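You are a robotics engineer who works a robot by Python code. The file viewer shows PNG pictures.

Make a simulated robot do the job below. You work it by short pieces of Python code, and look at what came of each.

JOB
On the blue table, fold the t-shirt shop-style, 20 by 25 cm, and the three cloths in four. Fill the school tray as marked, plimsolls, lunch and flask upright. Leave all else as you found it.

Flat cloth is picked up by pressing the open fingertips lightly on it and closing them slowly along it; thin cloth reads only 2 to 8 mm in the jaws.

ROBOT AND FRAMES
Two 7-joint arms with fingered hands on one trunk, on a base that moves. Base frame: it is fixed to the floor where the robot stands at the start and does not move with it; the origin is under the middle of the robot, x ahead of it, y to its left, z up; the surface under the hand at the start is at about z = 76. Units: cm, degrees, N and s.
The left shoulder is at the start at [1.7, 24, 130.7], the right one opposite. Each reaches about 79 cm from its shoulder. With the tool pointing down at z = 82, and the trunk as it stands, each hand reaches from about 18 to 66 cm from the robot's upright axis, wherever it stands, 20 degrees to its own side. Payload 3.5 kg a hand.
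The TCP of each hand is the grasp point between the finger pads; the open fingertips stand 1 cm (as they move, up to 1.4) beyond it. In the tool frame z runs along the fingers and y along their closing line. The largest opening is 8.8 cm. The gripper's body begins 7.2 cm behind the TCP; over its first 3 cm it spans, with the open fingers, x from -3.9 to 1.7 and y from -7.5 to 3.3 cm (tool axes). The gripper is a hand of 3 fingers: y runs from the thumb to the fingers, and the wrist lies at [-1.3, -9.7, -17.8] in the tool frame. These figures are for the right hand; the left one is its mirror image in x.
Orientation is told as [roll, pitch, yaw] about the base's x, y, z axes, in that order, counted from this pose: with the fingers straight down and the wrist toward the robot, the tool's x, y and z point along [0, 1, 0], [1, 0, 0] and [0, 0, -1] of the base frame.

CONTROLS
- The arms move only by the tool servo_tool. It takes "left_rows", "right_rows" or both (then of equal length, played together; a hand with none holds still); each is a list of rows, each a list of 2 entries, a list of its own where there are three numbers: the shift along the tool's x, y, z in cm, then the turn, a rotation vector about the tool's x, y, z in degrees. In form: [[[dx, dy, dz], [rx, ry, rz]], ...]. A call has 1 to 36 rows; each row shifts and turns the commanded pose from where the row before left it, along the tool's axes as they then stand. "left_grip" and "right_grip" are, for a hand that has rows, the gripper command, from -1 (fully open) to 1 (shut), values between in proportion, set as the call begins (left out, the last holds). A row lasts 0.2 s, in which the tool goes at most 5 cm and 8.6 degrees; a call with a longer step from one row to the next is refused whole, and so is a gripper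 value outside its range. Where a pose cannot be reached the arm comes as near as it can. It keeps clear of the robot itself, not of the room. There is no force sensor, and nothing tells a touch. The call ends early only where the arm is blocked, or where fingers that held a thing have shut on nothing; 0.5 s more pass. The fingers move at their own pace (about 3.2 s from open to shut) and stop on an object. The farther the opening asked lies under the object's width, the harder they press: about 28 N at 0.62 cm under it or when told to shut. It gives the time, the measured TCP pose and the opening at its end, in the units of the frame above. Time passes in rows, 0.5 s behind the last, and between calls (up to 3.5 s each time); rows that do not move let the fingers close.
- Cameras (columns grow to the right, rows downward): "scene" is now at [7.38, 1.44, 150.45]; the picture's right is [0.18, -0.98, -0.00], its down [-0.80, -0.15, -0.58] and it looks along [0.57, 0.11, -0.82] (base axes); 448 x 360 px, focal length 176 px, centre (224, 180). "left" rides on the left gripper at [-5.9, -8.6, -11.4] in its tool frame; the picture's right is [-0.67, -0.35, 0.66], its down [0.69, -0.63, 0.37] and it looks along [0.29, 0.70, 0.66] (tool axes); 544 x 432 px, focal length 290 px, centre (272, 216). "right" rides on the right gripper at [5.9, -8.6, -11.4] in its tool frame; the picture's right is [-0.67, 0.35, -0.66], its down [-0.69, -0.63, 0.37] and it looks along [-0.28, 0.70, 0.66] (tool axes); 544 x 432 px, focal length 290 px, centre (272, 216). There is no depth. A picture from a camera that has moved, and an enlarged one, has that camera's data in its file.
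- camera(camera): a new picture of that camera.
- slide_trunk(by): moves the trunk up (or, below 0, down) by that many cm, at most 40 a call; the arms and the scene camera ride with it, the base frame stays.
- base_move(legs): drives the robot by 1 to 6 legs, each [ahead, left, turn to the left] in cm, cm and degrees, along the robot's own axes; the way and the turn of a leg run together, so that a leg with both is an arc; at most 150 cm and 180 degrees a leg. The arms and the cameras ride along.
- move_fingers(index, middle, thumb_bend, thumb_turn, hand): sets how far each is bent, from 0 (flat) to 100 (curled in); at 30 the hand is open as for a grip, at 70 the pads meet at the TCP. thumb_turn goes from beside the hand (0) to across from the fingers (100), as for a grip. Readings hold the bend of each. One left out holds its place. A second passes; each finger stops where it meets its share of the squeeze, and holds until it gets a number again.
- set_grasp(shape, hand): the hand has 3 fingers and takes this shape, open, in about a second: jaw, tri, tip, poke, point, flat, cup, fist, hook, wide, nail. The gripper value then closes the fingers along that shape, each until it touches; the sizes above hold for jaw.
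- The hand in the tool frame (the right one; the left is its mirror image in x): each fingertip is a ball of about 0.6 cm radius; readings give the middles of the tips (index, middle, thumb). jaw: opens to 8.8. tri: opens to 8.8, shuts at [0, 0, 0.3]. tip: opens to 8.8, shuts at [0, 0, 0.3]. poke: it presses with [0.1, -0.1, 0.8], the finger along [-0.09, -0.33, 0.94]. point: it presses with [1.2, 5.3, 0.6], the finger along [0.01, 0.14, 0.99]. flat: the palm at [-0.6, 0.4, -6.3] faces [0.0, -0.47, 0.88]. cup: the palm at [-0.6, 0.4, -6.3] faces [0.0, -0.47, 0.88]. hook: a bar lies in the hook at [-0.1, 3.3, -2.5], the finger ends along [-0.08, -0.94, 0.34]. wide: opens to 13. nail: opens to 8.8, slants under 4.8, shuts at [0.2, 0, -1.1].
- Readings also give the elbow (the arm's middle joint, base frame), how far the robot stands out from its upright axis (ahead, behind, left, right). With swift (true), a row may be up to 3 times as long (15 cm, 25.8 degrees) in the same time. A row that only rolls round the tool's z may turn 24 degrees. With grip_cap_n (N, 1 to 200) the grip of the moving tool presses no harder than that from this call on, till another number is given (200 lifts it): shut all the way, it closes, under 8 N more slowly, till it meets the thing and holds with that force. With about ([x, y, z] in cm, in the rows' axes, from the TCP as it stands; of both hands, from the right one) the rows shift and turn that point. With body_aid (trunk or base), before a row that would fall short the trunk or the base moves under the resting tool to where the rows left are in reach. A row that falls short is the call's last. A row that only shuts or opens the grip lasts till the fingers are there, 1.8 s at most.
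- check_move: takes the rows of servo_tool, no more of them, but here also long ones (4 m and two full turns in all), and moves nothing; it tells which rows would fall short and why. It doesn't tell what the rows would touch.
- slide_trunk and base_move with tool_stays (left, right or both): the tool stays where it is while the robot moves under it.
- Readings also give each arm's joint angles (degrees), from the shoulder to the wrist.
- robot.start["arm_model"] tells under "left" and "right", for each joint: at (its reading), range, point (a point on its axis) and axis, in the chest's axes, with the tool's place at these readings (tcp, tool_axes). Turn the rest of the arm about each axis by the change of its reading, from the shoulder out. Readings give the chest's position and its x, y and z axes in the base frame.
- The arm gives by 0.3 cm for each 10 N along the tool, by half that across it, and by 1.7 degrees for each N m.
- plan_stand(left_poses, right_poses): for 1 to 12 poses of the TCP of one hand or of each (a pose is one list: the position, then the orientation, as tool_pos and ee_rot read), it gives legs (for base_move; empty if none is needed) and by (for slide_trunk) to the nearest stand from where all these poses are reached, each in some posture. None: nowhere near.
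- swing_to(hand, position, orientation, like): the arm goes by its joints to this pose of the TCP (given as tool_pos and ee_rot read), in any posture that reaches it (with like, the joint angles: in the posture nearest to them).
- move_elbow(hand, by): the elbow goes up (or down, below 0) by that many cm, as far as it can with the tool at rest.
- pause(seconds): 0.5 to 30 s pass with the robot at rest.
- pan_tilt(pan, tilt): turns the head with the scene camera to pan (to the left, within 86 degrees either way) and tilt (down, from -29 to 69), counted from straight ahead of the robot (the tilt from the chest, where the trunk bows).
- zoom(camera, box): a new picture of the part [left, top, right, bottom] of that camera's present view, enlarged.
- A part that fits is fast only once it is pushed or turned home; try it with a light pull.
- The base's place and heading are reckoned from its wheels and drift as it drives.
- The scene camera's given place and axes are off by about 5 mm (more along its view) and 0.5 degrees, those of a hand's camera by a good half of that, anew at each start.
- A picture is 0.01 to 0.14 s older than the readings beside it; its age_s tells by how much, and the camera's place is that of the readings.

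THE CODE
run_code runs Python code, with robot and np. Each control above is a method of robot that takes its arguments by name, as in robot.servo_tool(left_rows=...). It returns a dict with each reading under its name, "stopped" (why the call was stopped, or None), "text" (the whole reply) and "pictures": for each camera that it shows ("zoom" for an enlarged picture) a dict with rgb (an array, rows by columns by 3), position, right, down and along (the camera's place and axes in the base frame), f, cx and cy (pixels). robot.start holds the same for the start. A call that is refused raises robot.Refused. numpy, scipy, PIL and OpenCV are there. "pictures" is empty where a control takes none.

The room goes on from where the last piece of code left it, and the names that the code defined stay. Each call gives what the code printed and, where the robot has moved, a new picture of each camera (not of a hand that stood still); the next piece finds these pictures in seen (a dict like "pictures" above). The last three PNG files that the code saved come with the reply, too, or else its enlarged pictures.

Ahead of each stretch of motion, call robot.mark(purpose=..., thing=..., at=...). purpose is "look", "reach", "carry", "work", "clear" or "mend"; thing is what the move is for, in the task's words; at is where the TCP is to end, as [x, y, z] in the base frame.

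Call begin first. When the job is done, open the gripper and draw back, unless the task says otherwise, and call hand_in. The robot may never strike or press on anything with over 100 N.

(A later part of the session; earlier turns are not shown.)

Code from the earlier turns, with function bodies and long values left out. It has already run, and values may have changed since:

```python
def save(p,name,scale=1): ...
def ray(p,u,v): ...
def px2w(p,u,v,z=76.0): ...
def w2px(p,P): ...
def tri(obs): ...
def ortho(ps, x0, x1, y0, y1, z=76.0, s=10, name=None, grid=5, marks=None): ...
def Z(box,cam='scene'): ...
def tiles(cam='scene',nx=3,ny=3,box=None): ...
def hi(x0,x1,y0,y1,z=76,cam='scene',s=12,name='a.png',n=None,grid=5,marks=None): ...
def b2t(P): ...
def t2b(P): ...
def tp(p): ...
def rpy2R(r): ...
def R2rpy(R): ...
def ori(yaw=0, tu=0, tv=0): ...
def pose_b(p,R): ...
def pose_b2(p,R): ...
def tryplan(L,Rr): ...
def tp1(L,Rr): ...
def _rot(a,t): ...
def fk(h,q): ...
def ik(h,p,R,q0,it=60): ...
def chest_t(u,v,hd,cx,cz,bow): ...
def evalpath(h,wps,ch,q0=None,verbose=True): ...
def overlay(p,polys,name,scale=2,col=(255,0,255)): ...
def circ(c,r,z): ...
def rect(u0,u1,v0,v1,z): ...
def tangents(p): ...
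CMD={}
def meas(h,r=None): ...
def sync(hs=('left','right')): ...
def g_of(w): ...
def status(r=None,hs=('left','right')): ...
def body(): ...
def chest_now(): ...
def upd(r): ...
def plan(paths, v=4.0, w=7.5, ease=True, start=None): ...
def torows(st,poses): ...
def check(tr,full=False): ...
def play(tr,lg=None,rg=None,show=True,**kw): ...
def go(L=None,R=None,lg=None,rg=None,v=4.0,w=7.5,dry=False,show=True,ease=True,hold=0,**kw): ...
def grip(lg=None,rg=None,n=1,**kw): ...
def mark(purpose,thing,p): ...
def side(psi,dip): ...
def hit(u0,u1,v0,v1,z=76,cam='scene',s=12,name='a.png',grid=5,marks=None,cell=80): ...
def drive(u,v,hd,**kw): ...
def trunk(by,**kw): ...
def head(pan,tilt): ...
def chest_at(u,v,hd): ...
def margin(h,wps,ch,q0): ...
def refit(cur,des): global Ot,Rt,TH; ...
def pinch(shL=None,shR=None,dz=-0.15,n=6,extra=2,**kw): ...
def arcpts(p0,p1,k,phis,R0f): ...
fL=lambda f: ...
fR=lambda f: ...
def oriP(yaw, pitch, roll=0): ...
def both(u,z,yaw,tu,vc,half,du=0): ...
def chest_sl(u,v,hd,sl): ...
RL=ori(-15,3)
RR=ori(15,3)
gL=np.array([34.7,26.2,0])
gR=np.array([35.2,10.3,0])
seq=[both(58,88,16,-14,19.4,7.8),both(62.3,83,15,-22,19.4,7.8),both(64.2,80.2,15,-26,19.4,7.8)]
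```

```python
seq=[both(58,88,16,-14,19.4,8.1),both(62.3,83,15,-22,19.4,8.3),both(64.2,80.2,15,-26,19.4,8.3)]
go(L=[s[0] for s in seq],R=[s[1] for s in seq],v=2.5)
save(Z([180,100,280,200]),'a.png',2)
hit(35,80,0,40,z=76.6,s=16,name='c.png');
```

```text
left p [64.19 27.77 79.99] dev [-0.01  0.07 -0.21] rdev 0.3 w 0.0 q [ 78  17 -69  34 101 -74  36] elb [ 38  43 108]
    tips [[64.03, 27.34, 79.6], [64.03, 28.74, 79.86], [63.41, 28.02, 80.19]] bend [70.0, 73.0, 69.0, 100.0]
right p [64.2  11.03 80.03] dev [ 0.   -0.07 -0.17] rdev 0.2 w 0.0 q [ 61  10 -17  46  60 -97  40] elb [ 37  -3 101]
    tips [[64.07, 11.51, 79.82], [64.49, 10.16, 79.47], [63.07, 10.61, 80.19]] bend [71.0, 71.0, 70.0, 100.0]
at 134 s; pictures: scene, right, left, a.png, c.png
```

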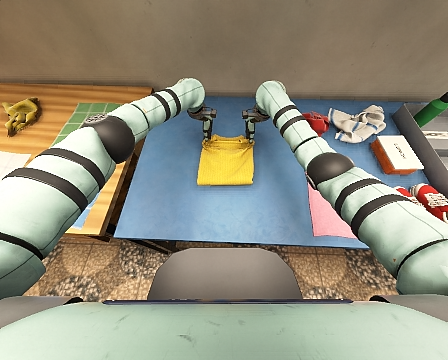

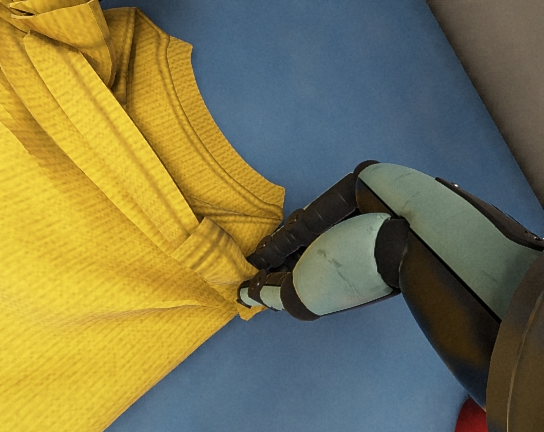

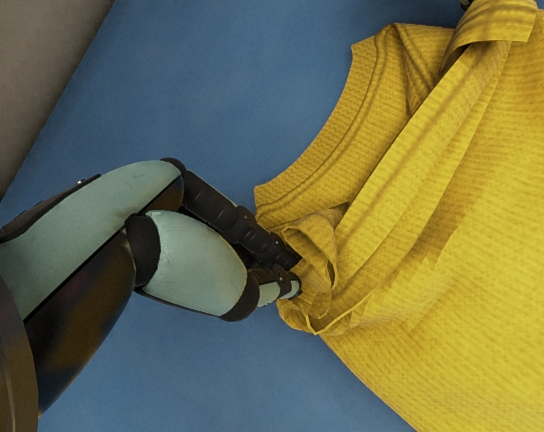

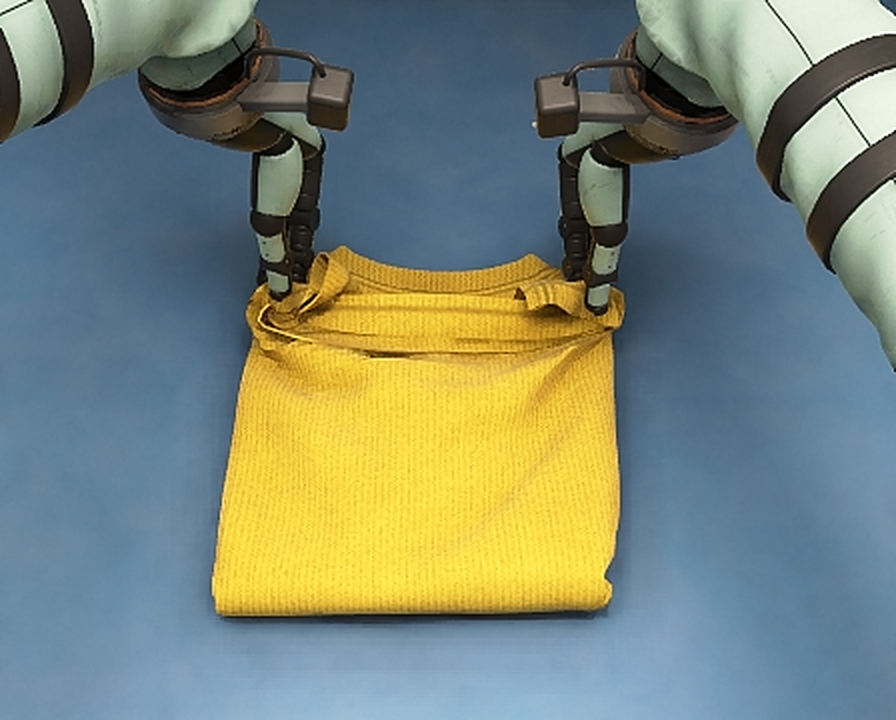

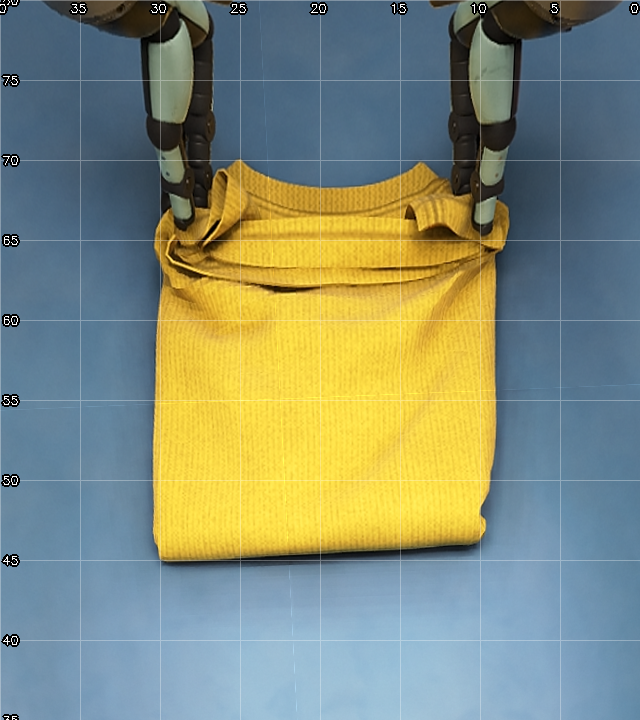

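```python
seq=[both(64.6,79.0,15,-26,19.4,7.8,-0.3)]
go(L=[s[0] for s in seq],R=[s[1] for s in seq],v=1,show=False)
mark('clear','t-shirt',[52,19.4,88])
seq=[both(67.3,79.0,15,-12,19.4,7.8),both(69.5,79.6,15,0,19.4,8),both(66,86,20,0,19.4,9),both(52,89,25,0,19.4,11)]
tr=plan({'left':[s[0] for s in seq],'right':[s[1] for s in seq]},v=[1.3,1.5,3,4])
tr={h:[CMD[h]]*4+tr[h] for h in tr}
if check(tr): play(tr,lg=g_of(3.2),rg=g_of(3.2))
ZA=tp(Z([180,110,280,200]));save(ZA,'a.png',2)
hit(35,80,0,40,z=76.6,s=16,name='c.png');
```

```text
left p [51.92 30.38 88.81] dev [-0.08 -0.02 -0.19] rdev 0.5 w 3.32 q [ 74  56 -78 116  62 -66  80] elb [ 33  61 113]
    tips [[53.66, 29.02, 88.52], [54.36, 30.32, 88.56], [49.89, 31.29, 88.53]] bend [55.0, 56.0, 54.0, 100.0]
right p [51.88  8.36 88.9 ] dev [-0.12 -0.04 -0.1 ] rdev 0.4 w 3.21 q [  31   23  -20  118   61 -112   55] elb [ 26 -14  92]
    tips [[53.65, 9.67, 88.54], [54.27, 8.46, 88.56], [49.75, 7.41, 88.7]] bend [56.0, 55.0, 55.0, 100.0]
at 141 s; pictures: scene, right, left, a.png, c.png
```

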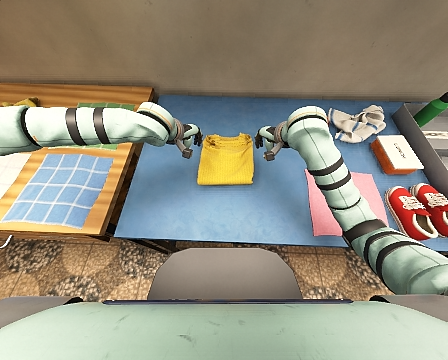

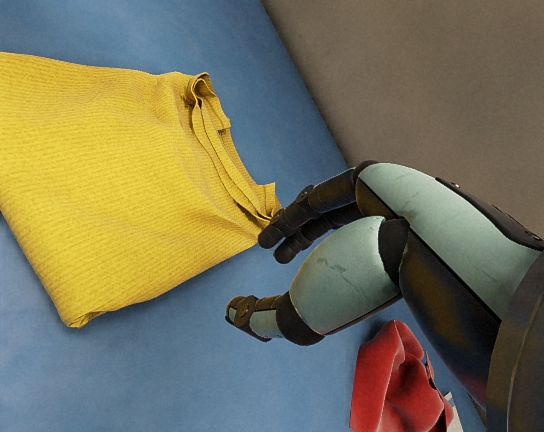

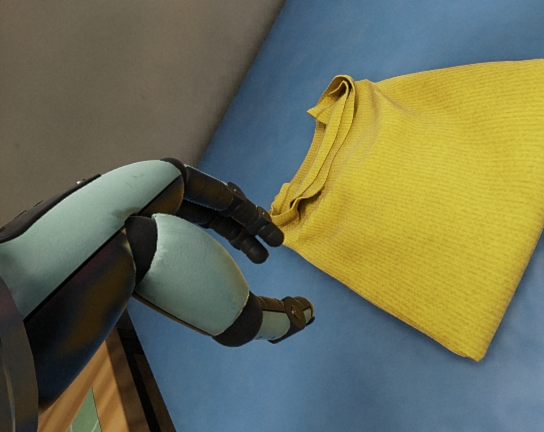

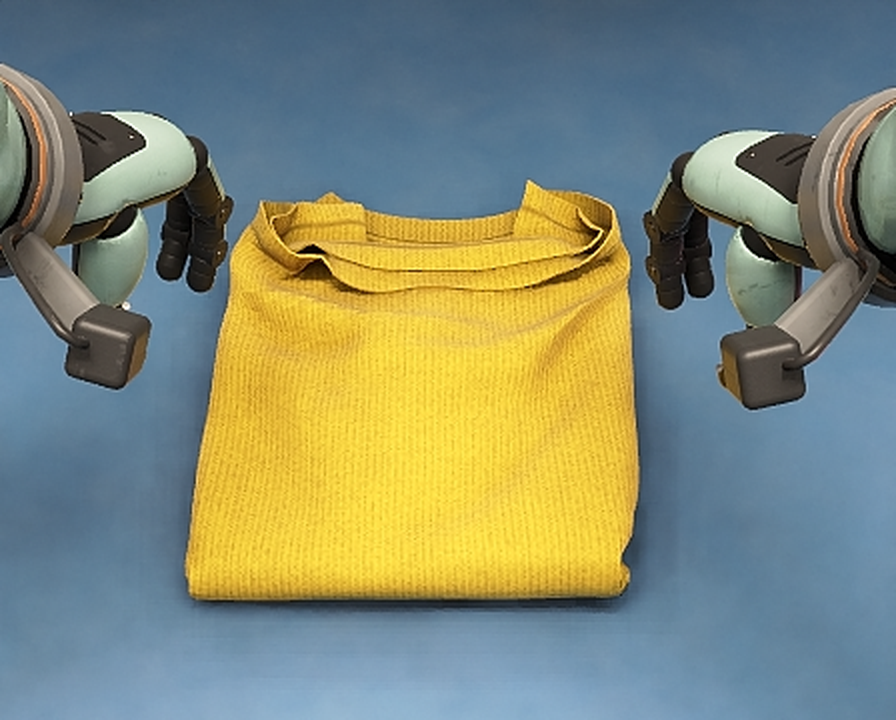

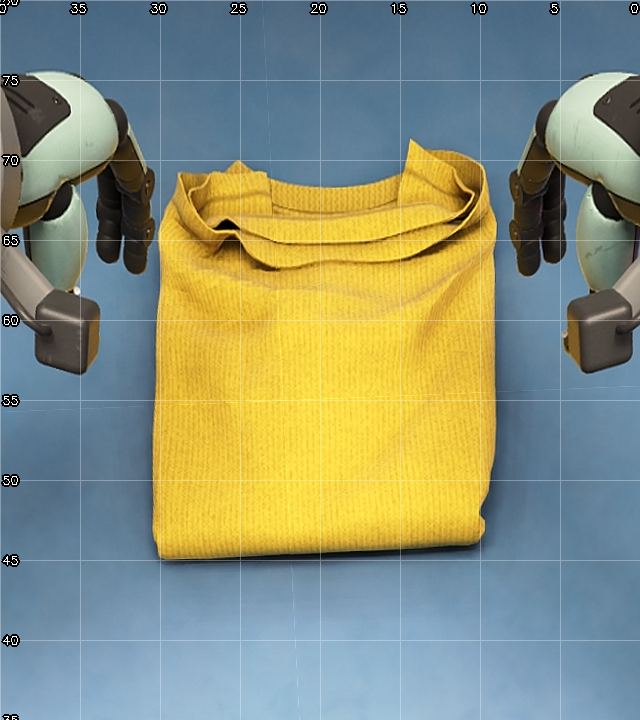

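```python
mark('reach','t-shirt',[46.5,20,77.5])
RL=ori(-12,15);RR=ori(16,15)
go(L=[([45.6,27.6,81.5],RL)],R=[([46.4,12.3,81.5],RR)],lg=g_of(2.8),rg=g_of(2.8))
ZL=tp(robot.camera(camera='left')['pictures']['left']);ZR=tp(robot.camera(camera='right')['pictures']['right'])
hit(38,56,16,36,z=77,cam='left',s=30,name='a.png',grid=2)
hit(38,56,4,24,z=77,cam='right',s=30,name='b.png',grid=2);
```

```text
left p [45.49 27.57 81.37] dev [-0.11 -0.03 -0.13] rdev 0.3 w 2.59 q [ 54  44 -82 124  26 -94 115] elb [ 30  59 102]
    tips [[47.42, 26.61, 81.65], [47.68, 28.06, 81.72], [43.64, 27.95, 80.57]] bend [57.0, 57.0, 58.0, 100.0]
right p [46.4  12.18 81.36] dev [ 0.   -0.12 -0.14] rdev 0.4 w 2.75 q [ 14  20 -39 123  13 -87  60] elb [ 16 -13  88]
    tips [[48.14, 13.22, 81.53], [48.56, 11.86, 81.66], [44.61, 11.57, 80.48]] bend [58.0, 57.0, 58.0, 100.0]
at 143 s; pictures: scene, right, left, a.png, b.png
```

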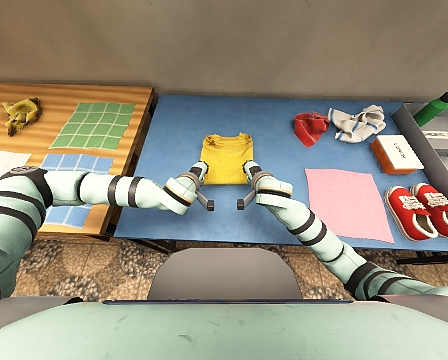

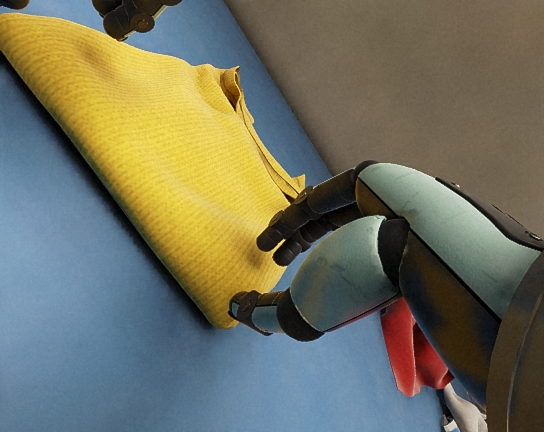

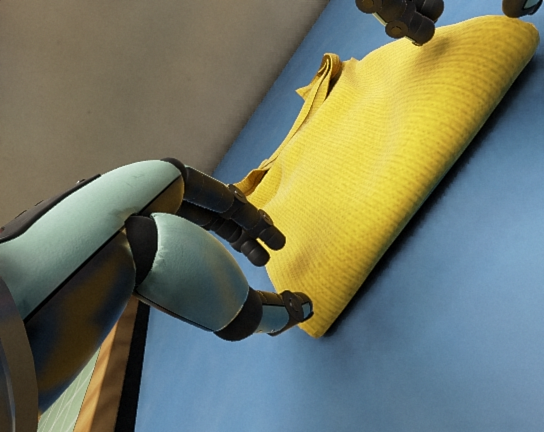

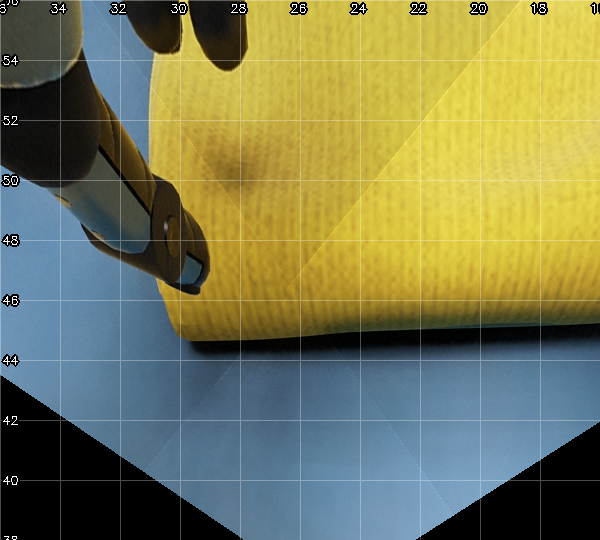

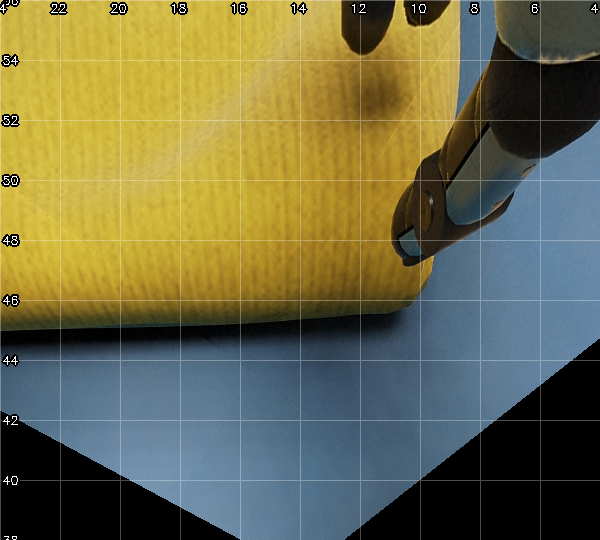

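```python
gL=np.array([46.05,27.6,0]);gR=np.array([46.7,12.6,0])
go(L=[(gL+[0,0,78.8],RL),(gL+[0,0,77.6],RL)],R=[(gR+[0,0,78.8],RR),(gR+[0,0,77.6],RR)],v=[2,0.8])
mark('carry','t-shirt',[59,-69.9,79])
pinch(0.7,0.7,dz=-0.1,n=5)
save(Z([140,170,370,370],'right'),'a.png',1.5);save(Z([180,170,410,380],'left'),'b.png',1.5)
```

```text
left p [45.88 27.54 77.58] dev [-0.17 -0.06 -0.02] rdev 0.3 w 2.62 q [ 53  42 -86 117  20 -88 116] elb [ 29  58 101]
    tips [[47.81, 26.59, 77.86], [48.07, 28.03, 77.93], [44.07, 27.94, 76.84]] bend [57.0, 57.0, 58.0, 100.0]
right p [46.68 12.48 77.6 ] dev [-0.02 -0.12  0.  ] rdev 0.4 w 2.81 q [ 13  21 -41 116   8 -78  61] elb [ 16 -13  88]
    tips [[48.53, 13.54, 77.71], [48.84, 12.15, 77.9], [44.89, 11.87, 76.72]] bend [58.0, 57.0, 58.0, 100.0]
left p [46.67 27.43 77.59] dev [-0.07 -0.02  0.09] rdev 0.5 w 0.08 q [ 53  42 -85 116  20 -87 115] elb [ 30  58 101]
    tips [[47.21, 26.83, 77.37], [47.37, 28.08, 77.5], [45.9, 27.41, 77.24]] bend [69.0, 70.0, 68.0, 100.0]
right p [47.31 12.76 77.6 ] dev [-0.06 -0.04  0.1 ] rdev 0.2 w 0.03 q [ 14  20 -41 115   8 -78  61] elb [ 16 -13  88]
    tips [[47.83, 13.33, 77.39], [48.25, 11.94, 77.57], [46.6, 12.54, 77.13]] bend [69.0, 70.0, 68.0, 100.0]
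at 146 s; pictures: scene, right, left, a.png, b.png
```

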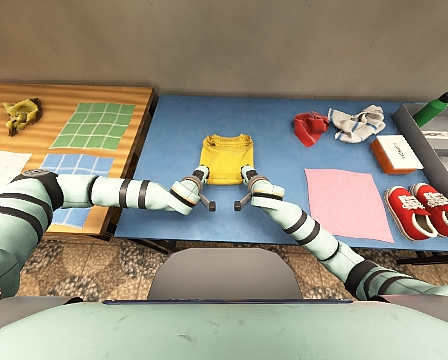

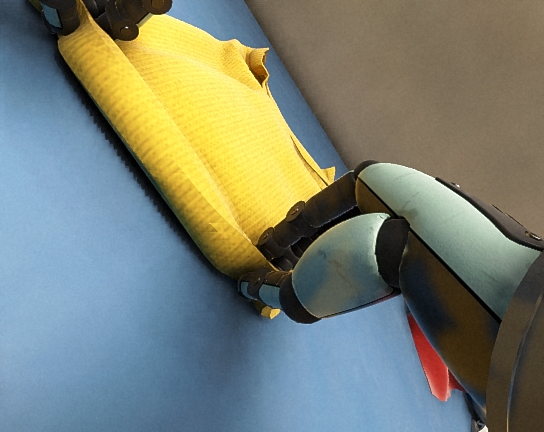

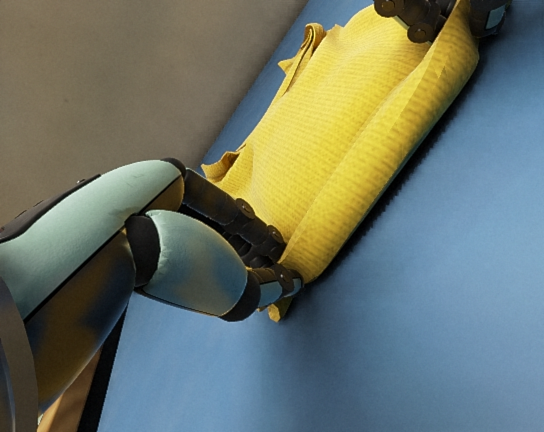

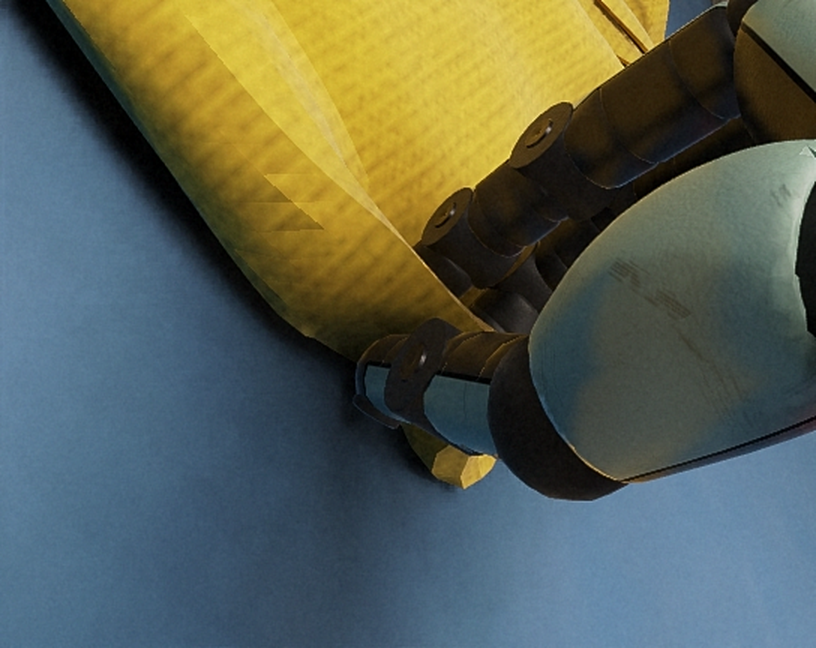

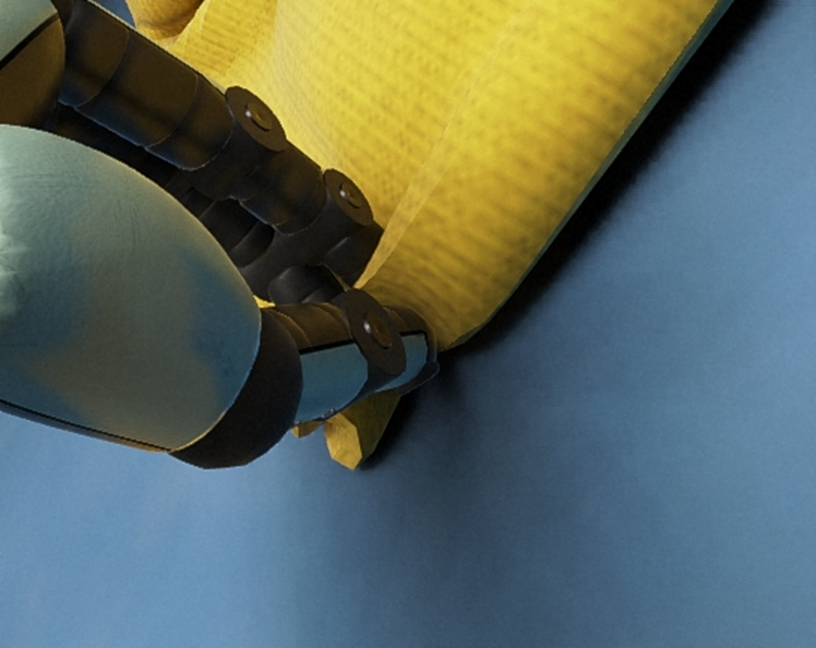

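```python
seq=[both(47.5,83,14,12,20,7.4,0.2),both(50,91,16,8,20,7.4),both(50.5,96.5,18,5,20,7.4)]
go(L=[s[0] for s in seq],R=[s[1] for s in seq],v=2.5)
save(Z([170,100,280,215]),'a.png',2)
```

```text
left p [50.46 27.38 96.28] dev [-0.04 -0.02 -0.22] rdev 0.2 w 0.0 q [ 78  54 -71 124  69 -88  98] elb [ 34  60 115]
    tips [[50.95, 26.62, 95.91], [51.09, 27.92, 96.16], [49.65, 27.44, 96.07]] bend [69.0, 71.0, 68.0, 100.0]
right p [50.55 12.56 96.43] dev [ 0.05 -0.04 -0.07] rdev 0.2 w 0.0 q [  38   12  -21  125   62 -137   75] elb [29 -7 92]
    tips [[50.94, 13.21, 96.03], [51.28, 11.93, 96.2], [49.67, 12.36, 96.01]] bend [69.0, 70.0, 68.0, 100.0]
at 149 s; pictures: scene, right, left, a.png
```

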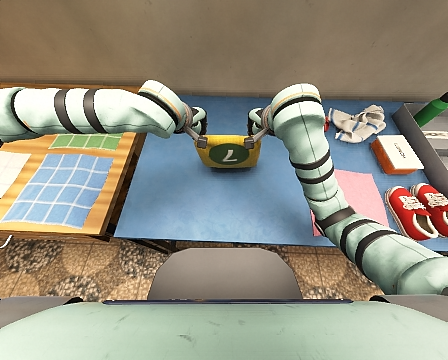

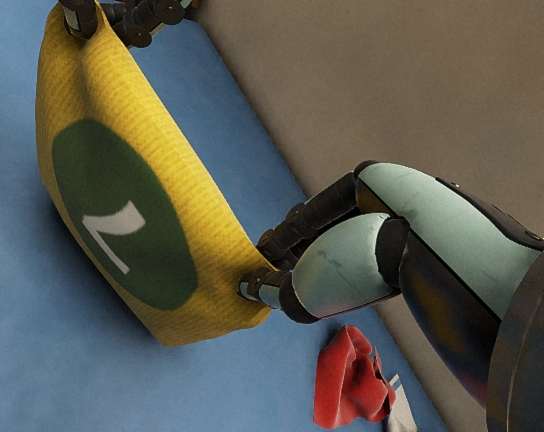

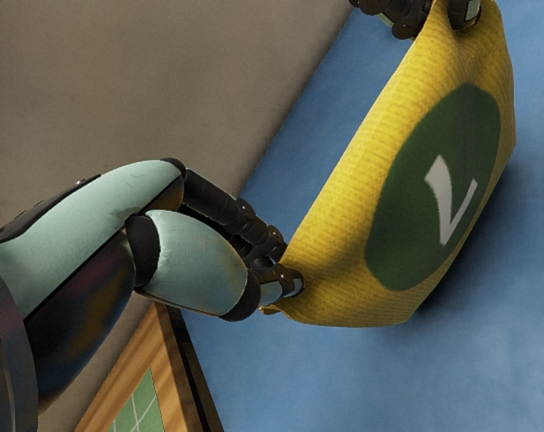

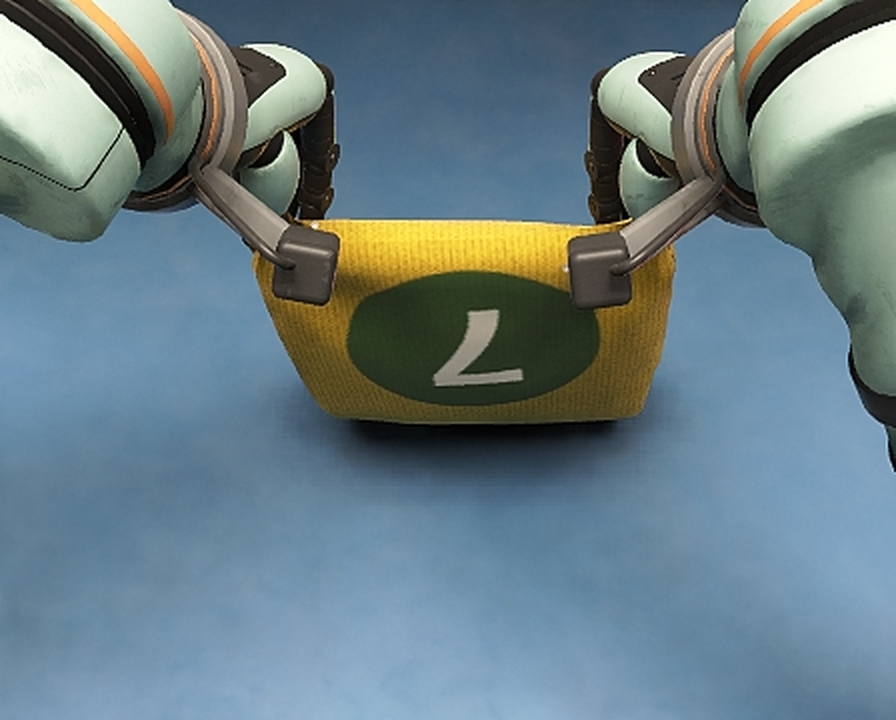

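```python
trunk(15); status()
save(Z([170,100,280,215]),'a.png',2)
```

```text
base(t) [ 3.5 18.7] hd 2.5 chest [  1.4  18.6 131.7] bow 0.8 trunk [-39.2, 6.3] out [51.0, 25.0, 45.0, 30.0] head [-0.1, 54.9] t 151.9
left p [ 50.49  27.42 111.13] dev [0. 0. 0.] rdev 0.0 w 0.0 q [ 67  48 -65 116  67 -87  89] elb [ 31  59 127]
    tips [[50.98, 26.66, 110.77], [51.12, 27.97, 111.01], [49.68, 27.49, 110.92]] bend [69.0, 71.0, 68.0, 100.0]
right p [ 50.58  12.6  111.26] dev [0. 0. 0.] rdev 0.0 w 0.0 q [  32    1  -14  117   50 -130   57] elb [ 24  -3 107]
    tips [[50.97, 13.25, 110.86], [51.31, 11.97, 111.03], [49.7, 12.4, 110.85]] bend [69.0, 70.0, 68.0, 100.0]
at 152 s; pictures: scene, right, left, a.png
```

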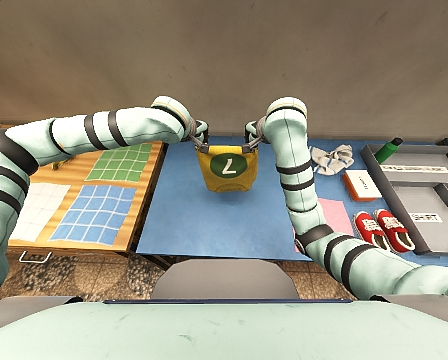

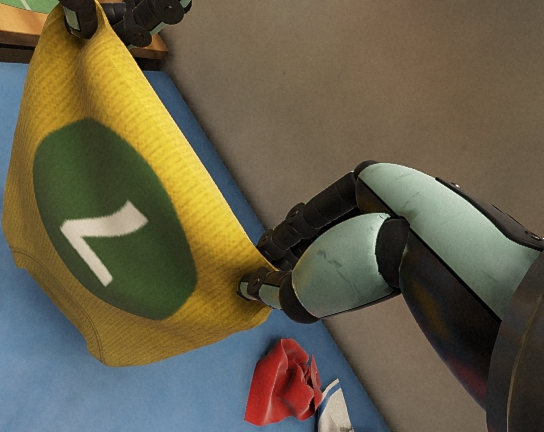

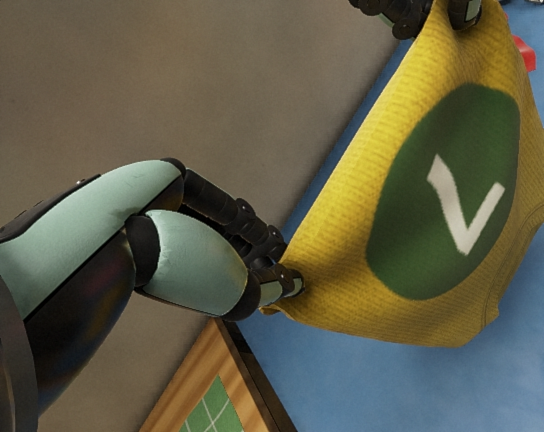

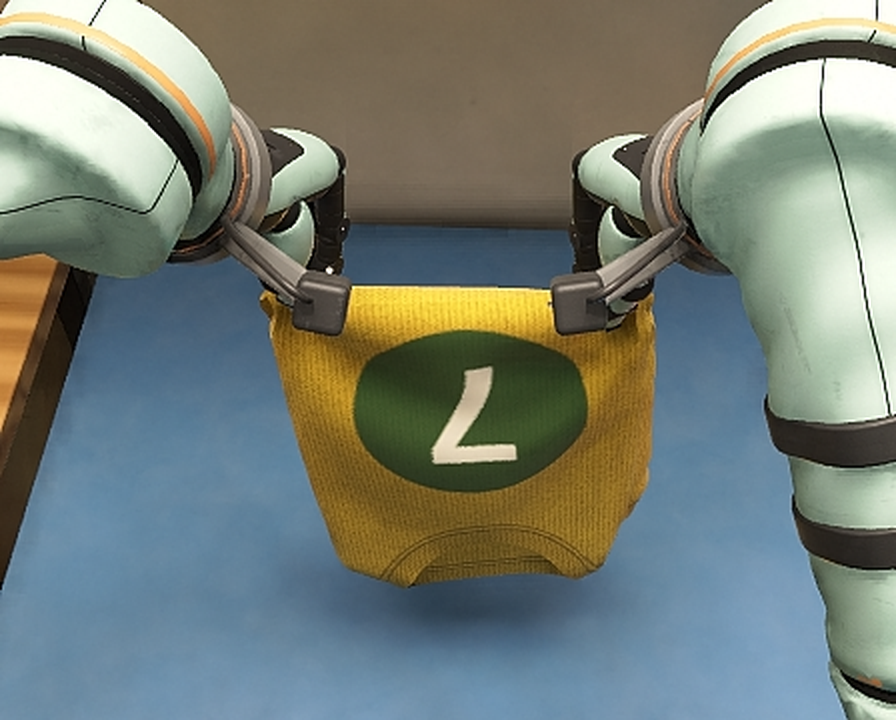

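```python
drive(3.0,-65.5,0); status()
V6=hit(20,100,-112,-30,z=76.3,s=11,name='c.png')
hit(25,92,-110,-50,z=82,s=12,name='b.png');
```

```text
base(t) [  2.4 -65.1] hd -0.7 chest [-1.000e-01 -6.530e+01  1.317e+02] bow 0.8 trunk [-39.1, 6.3] out [51.0, 25.0, 45.0, 30.0] head [-0.1, 54.9] t 157.7
left p [ 49.39 -59.   111.22] dev [0. 0. 0.] rdev 0.0 w 0.0 q [ 67  48 -64 116  68 -87  89] elb [ 31 -26 127]
    tips [[49.83, -59.78, 110.85], [50.05, -58.49, 111.1], [48.61, -59.01, 110.94]] bend [69.0, 71.0, 68.0, 100.0]
right p [ 48.66 -73.84 111.37] dev [0. 0. 0.] rdev 0.0 w 0.0 q [  32    1  -14  117   50 -130   57] elb [ 21 -87 107]
    tips [[49.09, -73.21, 110.97], [49.36, -74.51, 111.14], [47.77, -73.99, 110.95]] bend [69.0, 70.0, 68.0, 100.0]
at 158 s; pictures: scene, right, left, c.png, b.png
```

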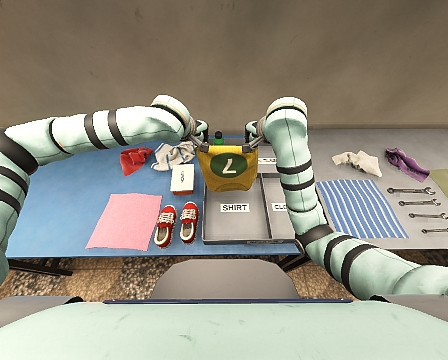

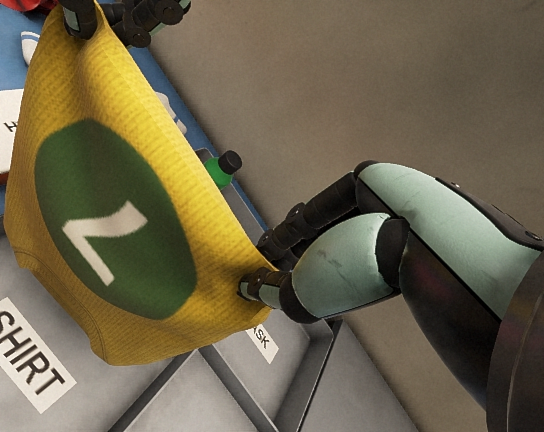

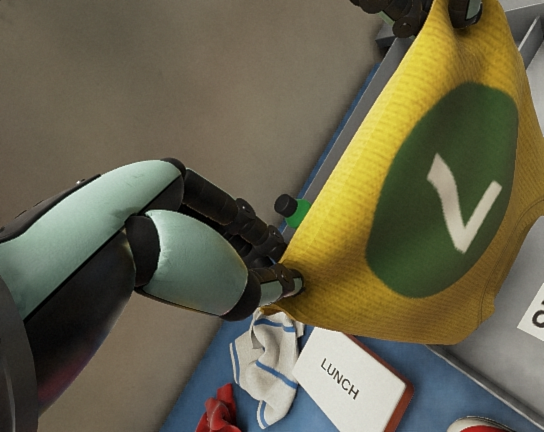

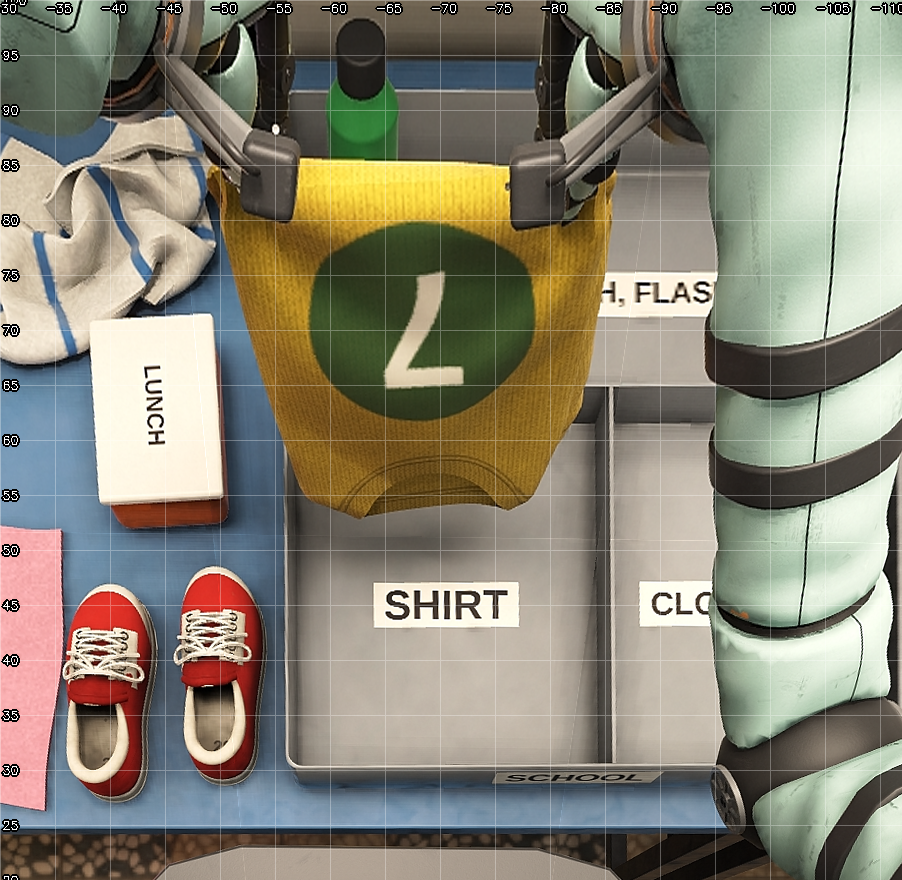

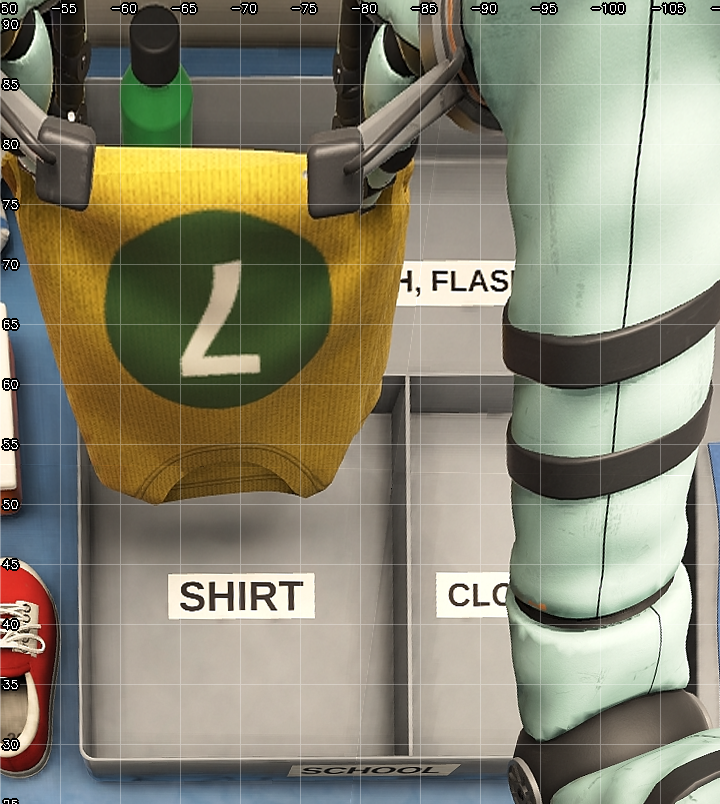

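```python
sc=tp(robot.camera(camera='scene')['pictures']['scene']);pl=tp(robot.camera(camera='left')['pictures']['left']);pr=tp(robot.camera(camera='right')['pictures']['right'])
refit([(26.3,-34.0),(51.8,-35.4),(61.5,-83.5),(24.2,-90)],[(27.8,-34.4),(53.4,-35.6),(63.5,-83.4),(26.0,-90.3)])
body()
sc=tp(robot.camera(camera='scene')['pictures']['scene']);pl=tp(robot.camera(camera='left')['pictures']['left']);pr=tp(robot.camera(camera='right')['pictures']['right'])
print(tri([(sc,221,191.5),(pr,18,266)]), tri([(sc,241,190.3),(pr,103,364)]))
V6=hit(20,70,-95,-50,z=76.3,s=16,name='c.png')
status()
```

```text
TH 11.94 O [-1.2  -0.41  0.  ] res [[0.02, 0.09], [-0.07, 0.08], [-0.1, -0.14], [0.15, -0.03]]
base(t) [  4.2 -65.6] hd -0.2 chest [  1.7 -65.8 131.7] bow 0.8 trunk [-39.1, 6.3] out [51.0, 25.0, 45.0, 30.0] head [-0.1, 54.9] t 157.7
(array([ 47.9141259 , -64.20675235,  89.67448183]), [0.2792190337850757, 0.27921903378510154]) (array([ 48.05558291, -73.87090409,  90.61105722]), [1.3957617980151413, 1.3957617980151515])
left p [ 51.1  -59.14 111.22] dev [0. 0. 0.] rdev 0.0 w 0.0 q [ 67  48 -64 116  68 -87  89] elb [ 33 -27 127]
    tips [[51.55, -59.91, 110.85], [51.76, -58.62, 111.1], [50.32, -59.15, 110.94]] bend [69.0, 71.0, 68.0, 100.0]
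right p [ 50.49 -73.98 111.37] dev [ 0. -0.  0.] rdev 0.0 w 0.0 q [  32    1  -14  117   50 -130   57] elb [ 23 -88 107]
    tips [[50.91, -73.35, 110.97], [51.19, -74.65, 111.14], [49.6, -74.14, 110.95]] bend [69.0, 70.0, 68.0, 100.0]
at 158 s; pictures: c.png
```

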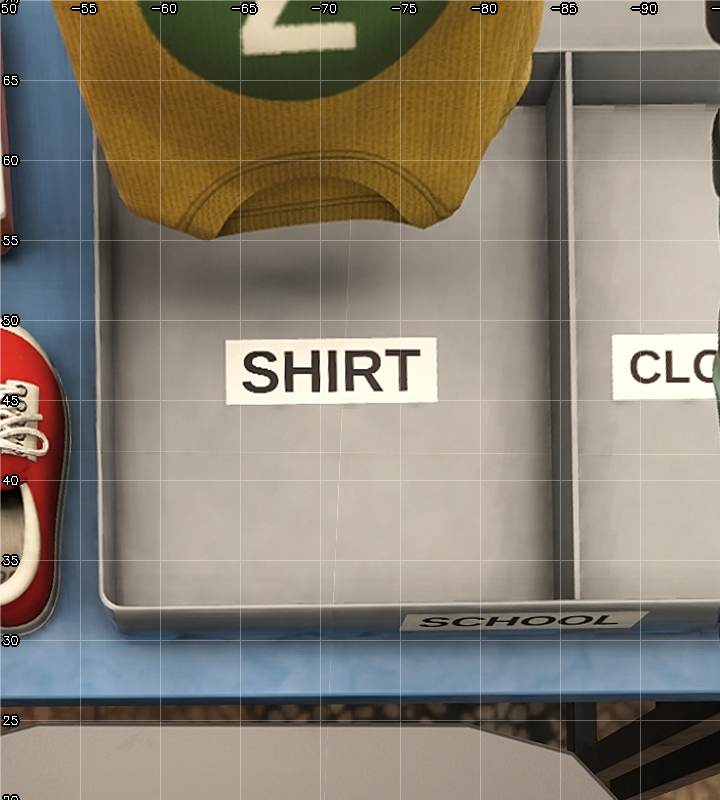

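```python
vc=-70.0;hf=7.42
seq1=[both(42,106,22,4,-69,hf),both(36,101.6,24,4,vc,hf)]
seq2=[both(38.5,99.9,22,3,vc,hf),both(44,97,20,0,vc,hf),both(50,91.8,18,-6,vc,hf),both(55,85.3,16,-14,vc,hf),both(58,79.6,15,-22,vc,hf)]
seq=seq1+seq2
go(L=[s[0] for s in seq],R=[s[1] for s in seq],v=2.5,dry=True);
```

```text
22 rows: left hand would fall short: row 21, 22 (row 21: the arm is stretched; short by 1.1 cm and 1.0 degrees; the last pose is in reach with the trunk moved by -15.0 cm; with body_aid the robot looks for a place from which the rows are in reach)
right hand would fall short: row 22 (row 22: the arm is stretched; short by 0.7 cm and 1.0 degrees; the last pose is in reach with the trunk moved by -10.0 cm; with body_aid the robot looks for a place from which the rows are in reach)
left fingertips at the last pose, as now bent (base frame): [[68.8, -50.1, 79.1], [68.8, -48.8, 79.3], [67.6, -49.7, 79.8]]
right fingertips at the last pose, as now bent (base frame): [[71.5, -63.3, 79.2], [72.1, -64.5, 79.1], [70.6, -64.3, 79.7]]
at 158 s; pictures: scene
```

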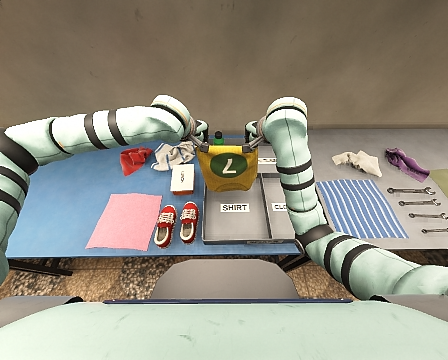

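```python
seq=seq1+seq2[:2]
go(L=[s[0] for s in seq],R=[s[1] for s in seq],v=[3,2.5,1.8,2])
save(Z([180,150,290,260]),'a.png',2)
```

```text
left p [ 43.98 -62.32  97.  ] dev [-0.02  0.26  0.  ] rdev 0.4 w 0.0 q [ 56  37 -78 114  49 -85 100] elb [ 32 -30 119]
    tips [[44.3, -63.0, 96.71], [44.62, -61.8, 96.83], [43.18, -62.33, 96.79]] bend [69.0, 71.0, 68.0, 100.0]
right p [ 43.94 -77.16  97.01] dev [-0.06  0.26  0.01] rdev 0.4 w 0.0 q [  13   20  -28  119   44 -100   50] elb [ 14 -98 104]
    tips [[44.27, -76.5, 96.58], [44.67, -77.77, 96.72], [42.96, -77.35, 96.73]] bend [69.0, 70.0, 68.0, 100.0]
at 162 s; pictures: scene, right, left, a.png
```

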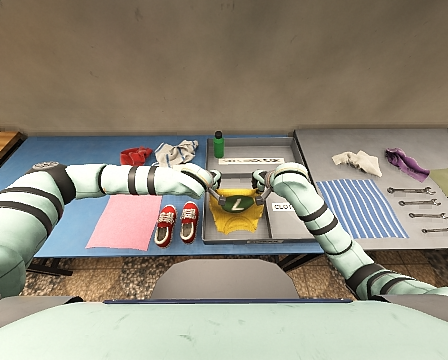

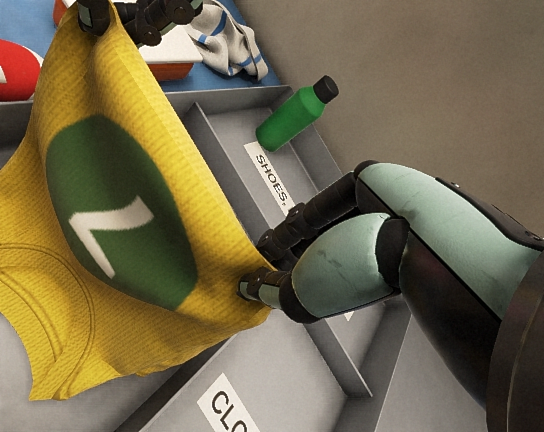

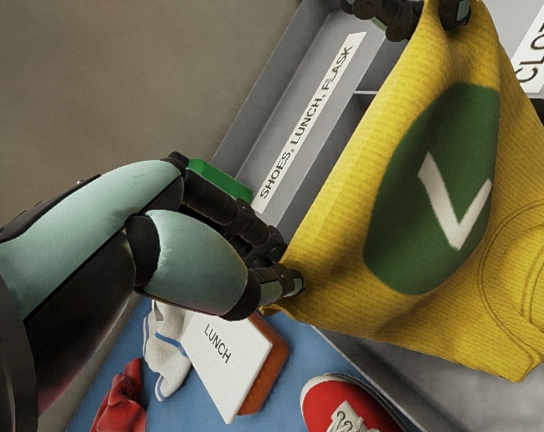

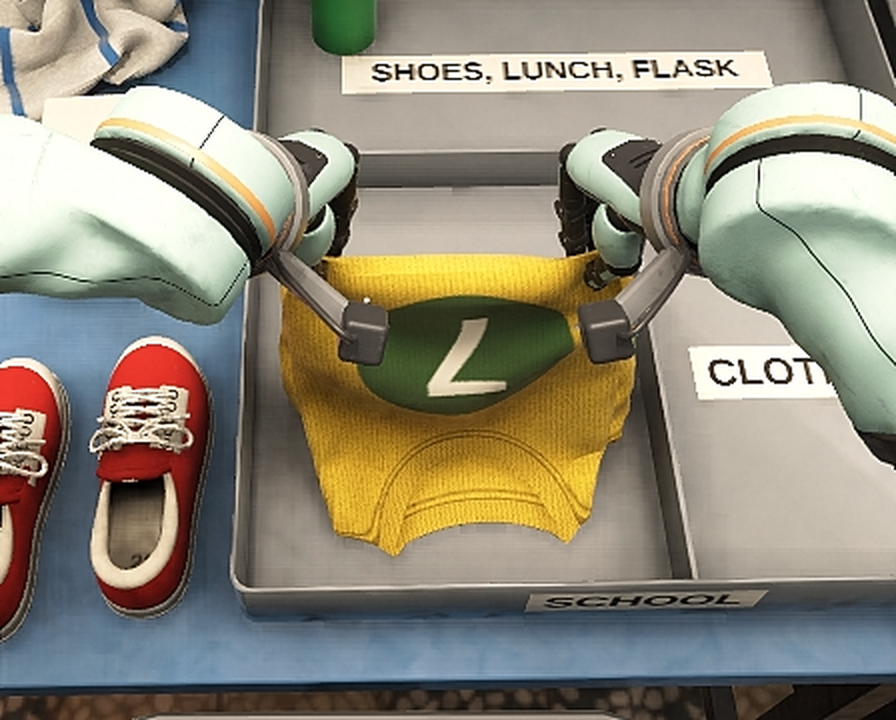

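```python
seq=[both(50.5,92,18,-6,vc,hf)]
go(L=[s[0] for s in seq],R=[s[1] for s in seq],v=2.2,show=False)
trunk(-14,tool_stays='both')
seq=[both(55.5,85.6,16,-16,vc,hf),both(58.3,81,15,-27,vc,hf),both(58.7,79.3,15,-32,vc,hf)]
go(L=[s[0] for s in seq],R=[s[1] for s in seq],v=2)
save(Z([180,110,300,240]),'a.png',2)
V6=hit(25,70,-92,-50,z=77,s=16,name='c.png')
```

```text
base(t) [  4.2 -65.6] hd -0.2 chest [  4.7 -65.4 117.6] bow 6.5 trunk [-25.1, 20.3] out [51.0, 25.0, 41.0, 36.0] head [-0.1, 54.9] t 166.2
left p [ 58.64 -62.68  79.4 ] dev [-0.06 -0.1   0.1 ] rdev 0.5 w 0.0 q [ 72  18 -68  48  97 -80  53] elb [ 38 -42 107]
    tips [[58.7, -63.23, 78.82], [58.82, -62.1, 78.99], [57.68, -62.58, 79.63]] bend [70.0, 71.0, 68.0, 100.0]
right p [ 58.54 -77.47  79.32] dev [-0.16 -0.05  0.02] rdev 0.4 w 0.0 q [  52   12  -16   58   67 -109   44] elb [ 33 -91  98]
    tips [[58.64, -76.84, 78.75], [58.93, -78.13, 78.77], [57.55, -77.58, 79.6]] bend [70.0, 71.0, 68.0, 100.0]
at 169 s; pictures: scene, right, left, a.png, c.png
```

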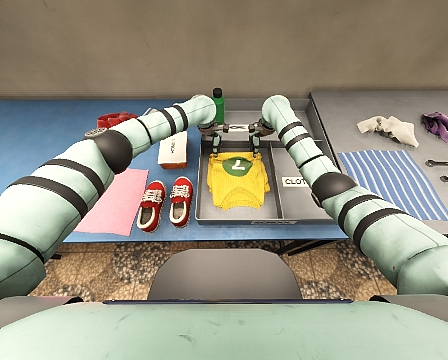

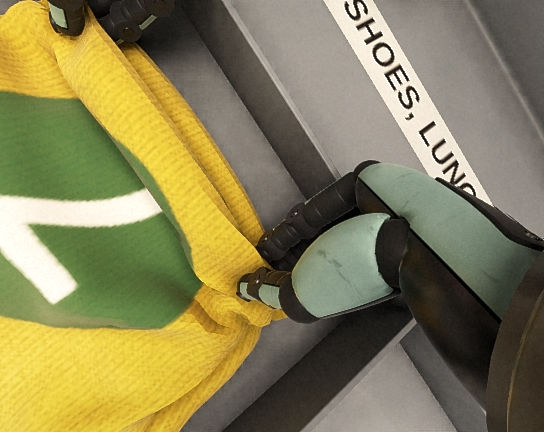

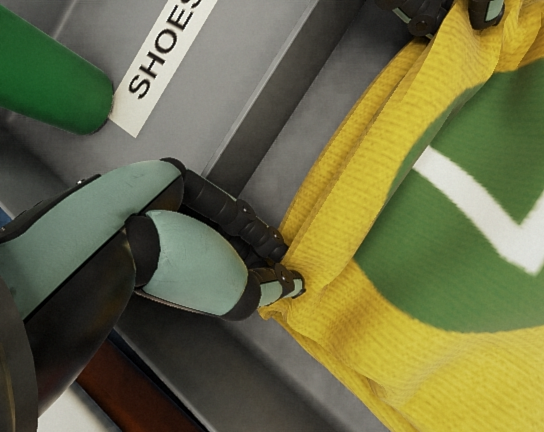

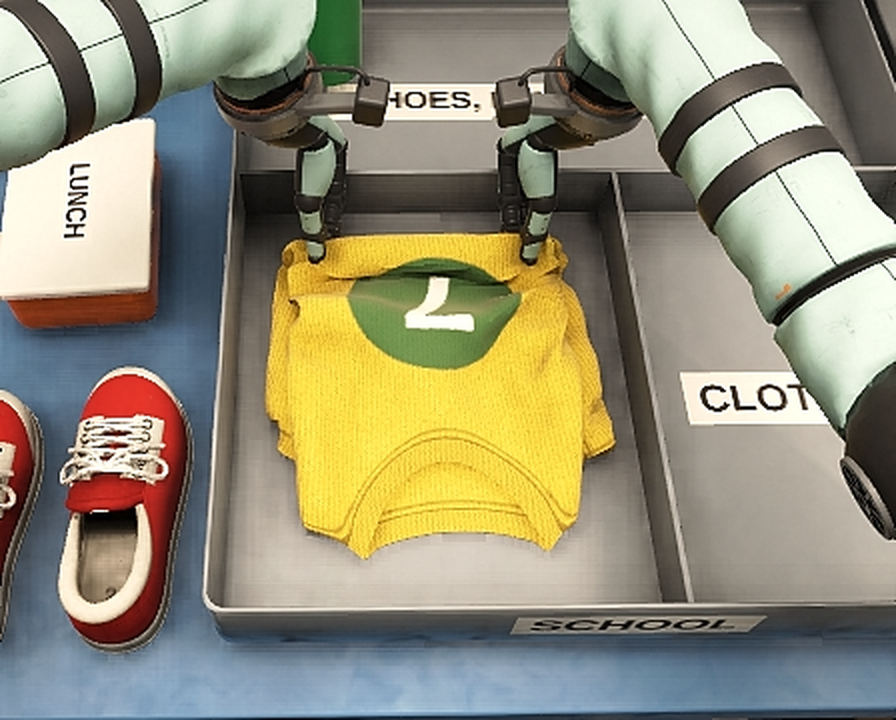

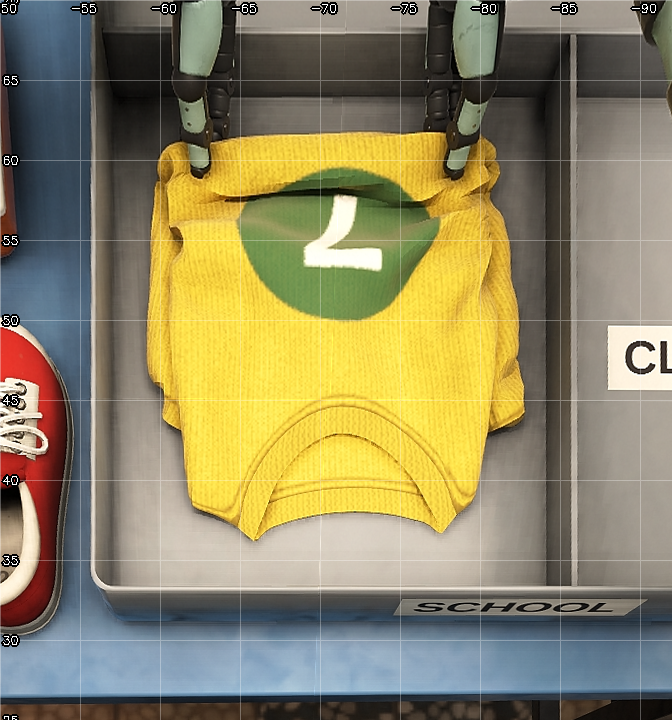

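```python
save(Z([200,150,240,210]),'a.png',2);save(Z([240,150,290,210]),'b.png',2)
save(Z([0,200,340,432],'right'),'c.png',1.6)
```

```text
at 174 s; pictures: a.png, b.png, c.png
```

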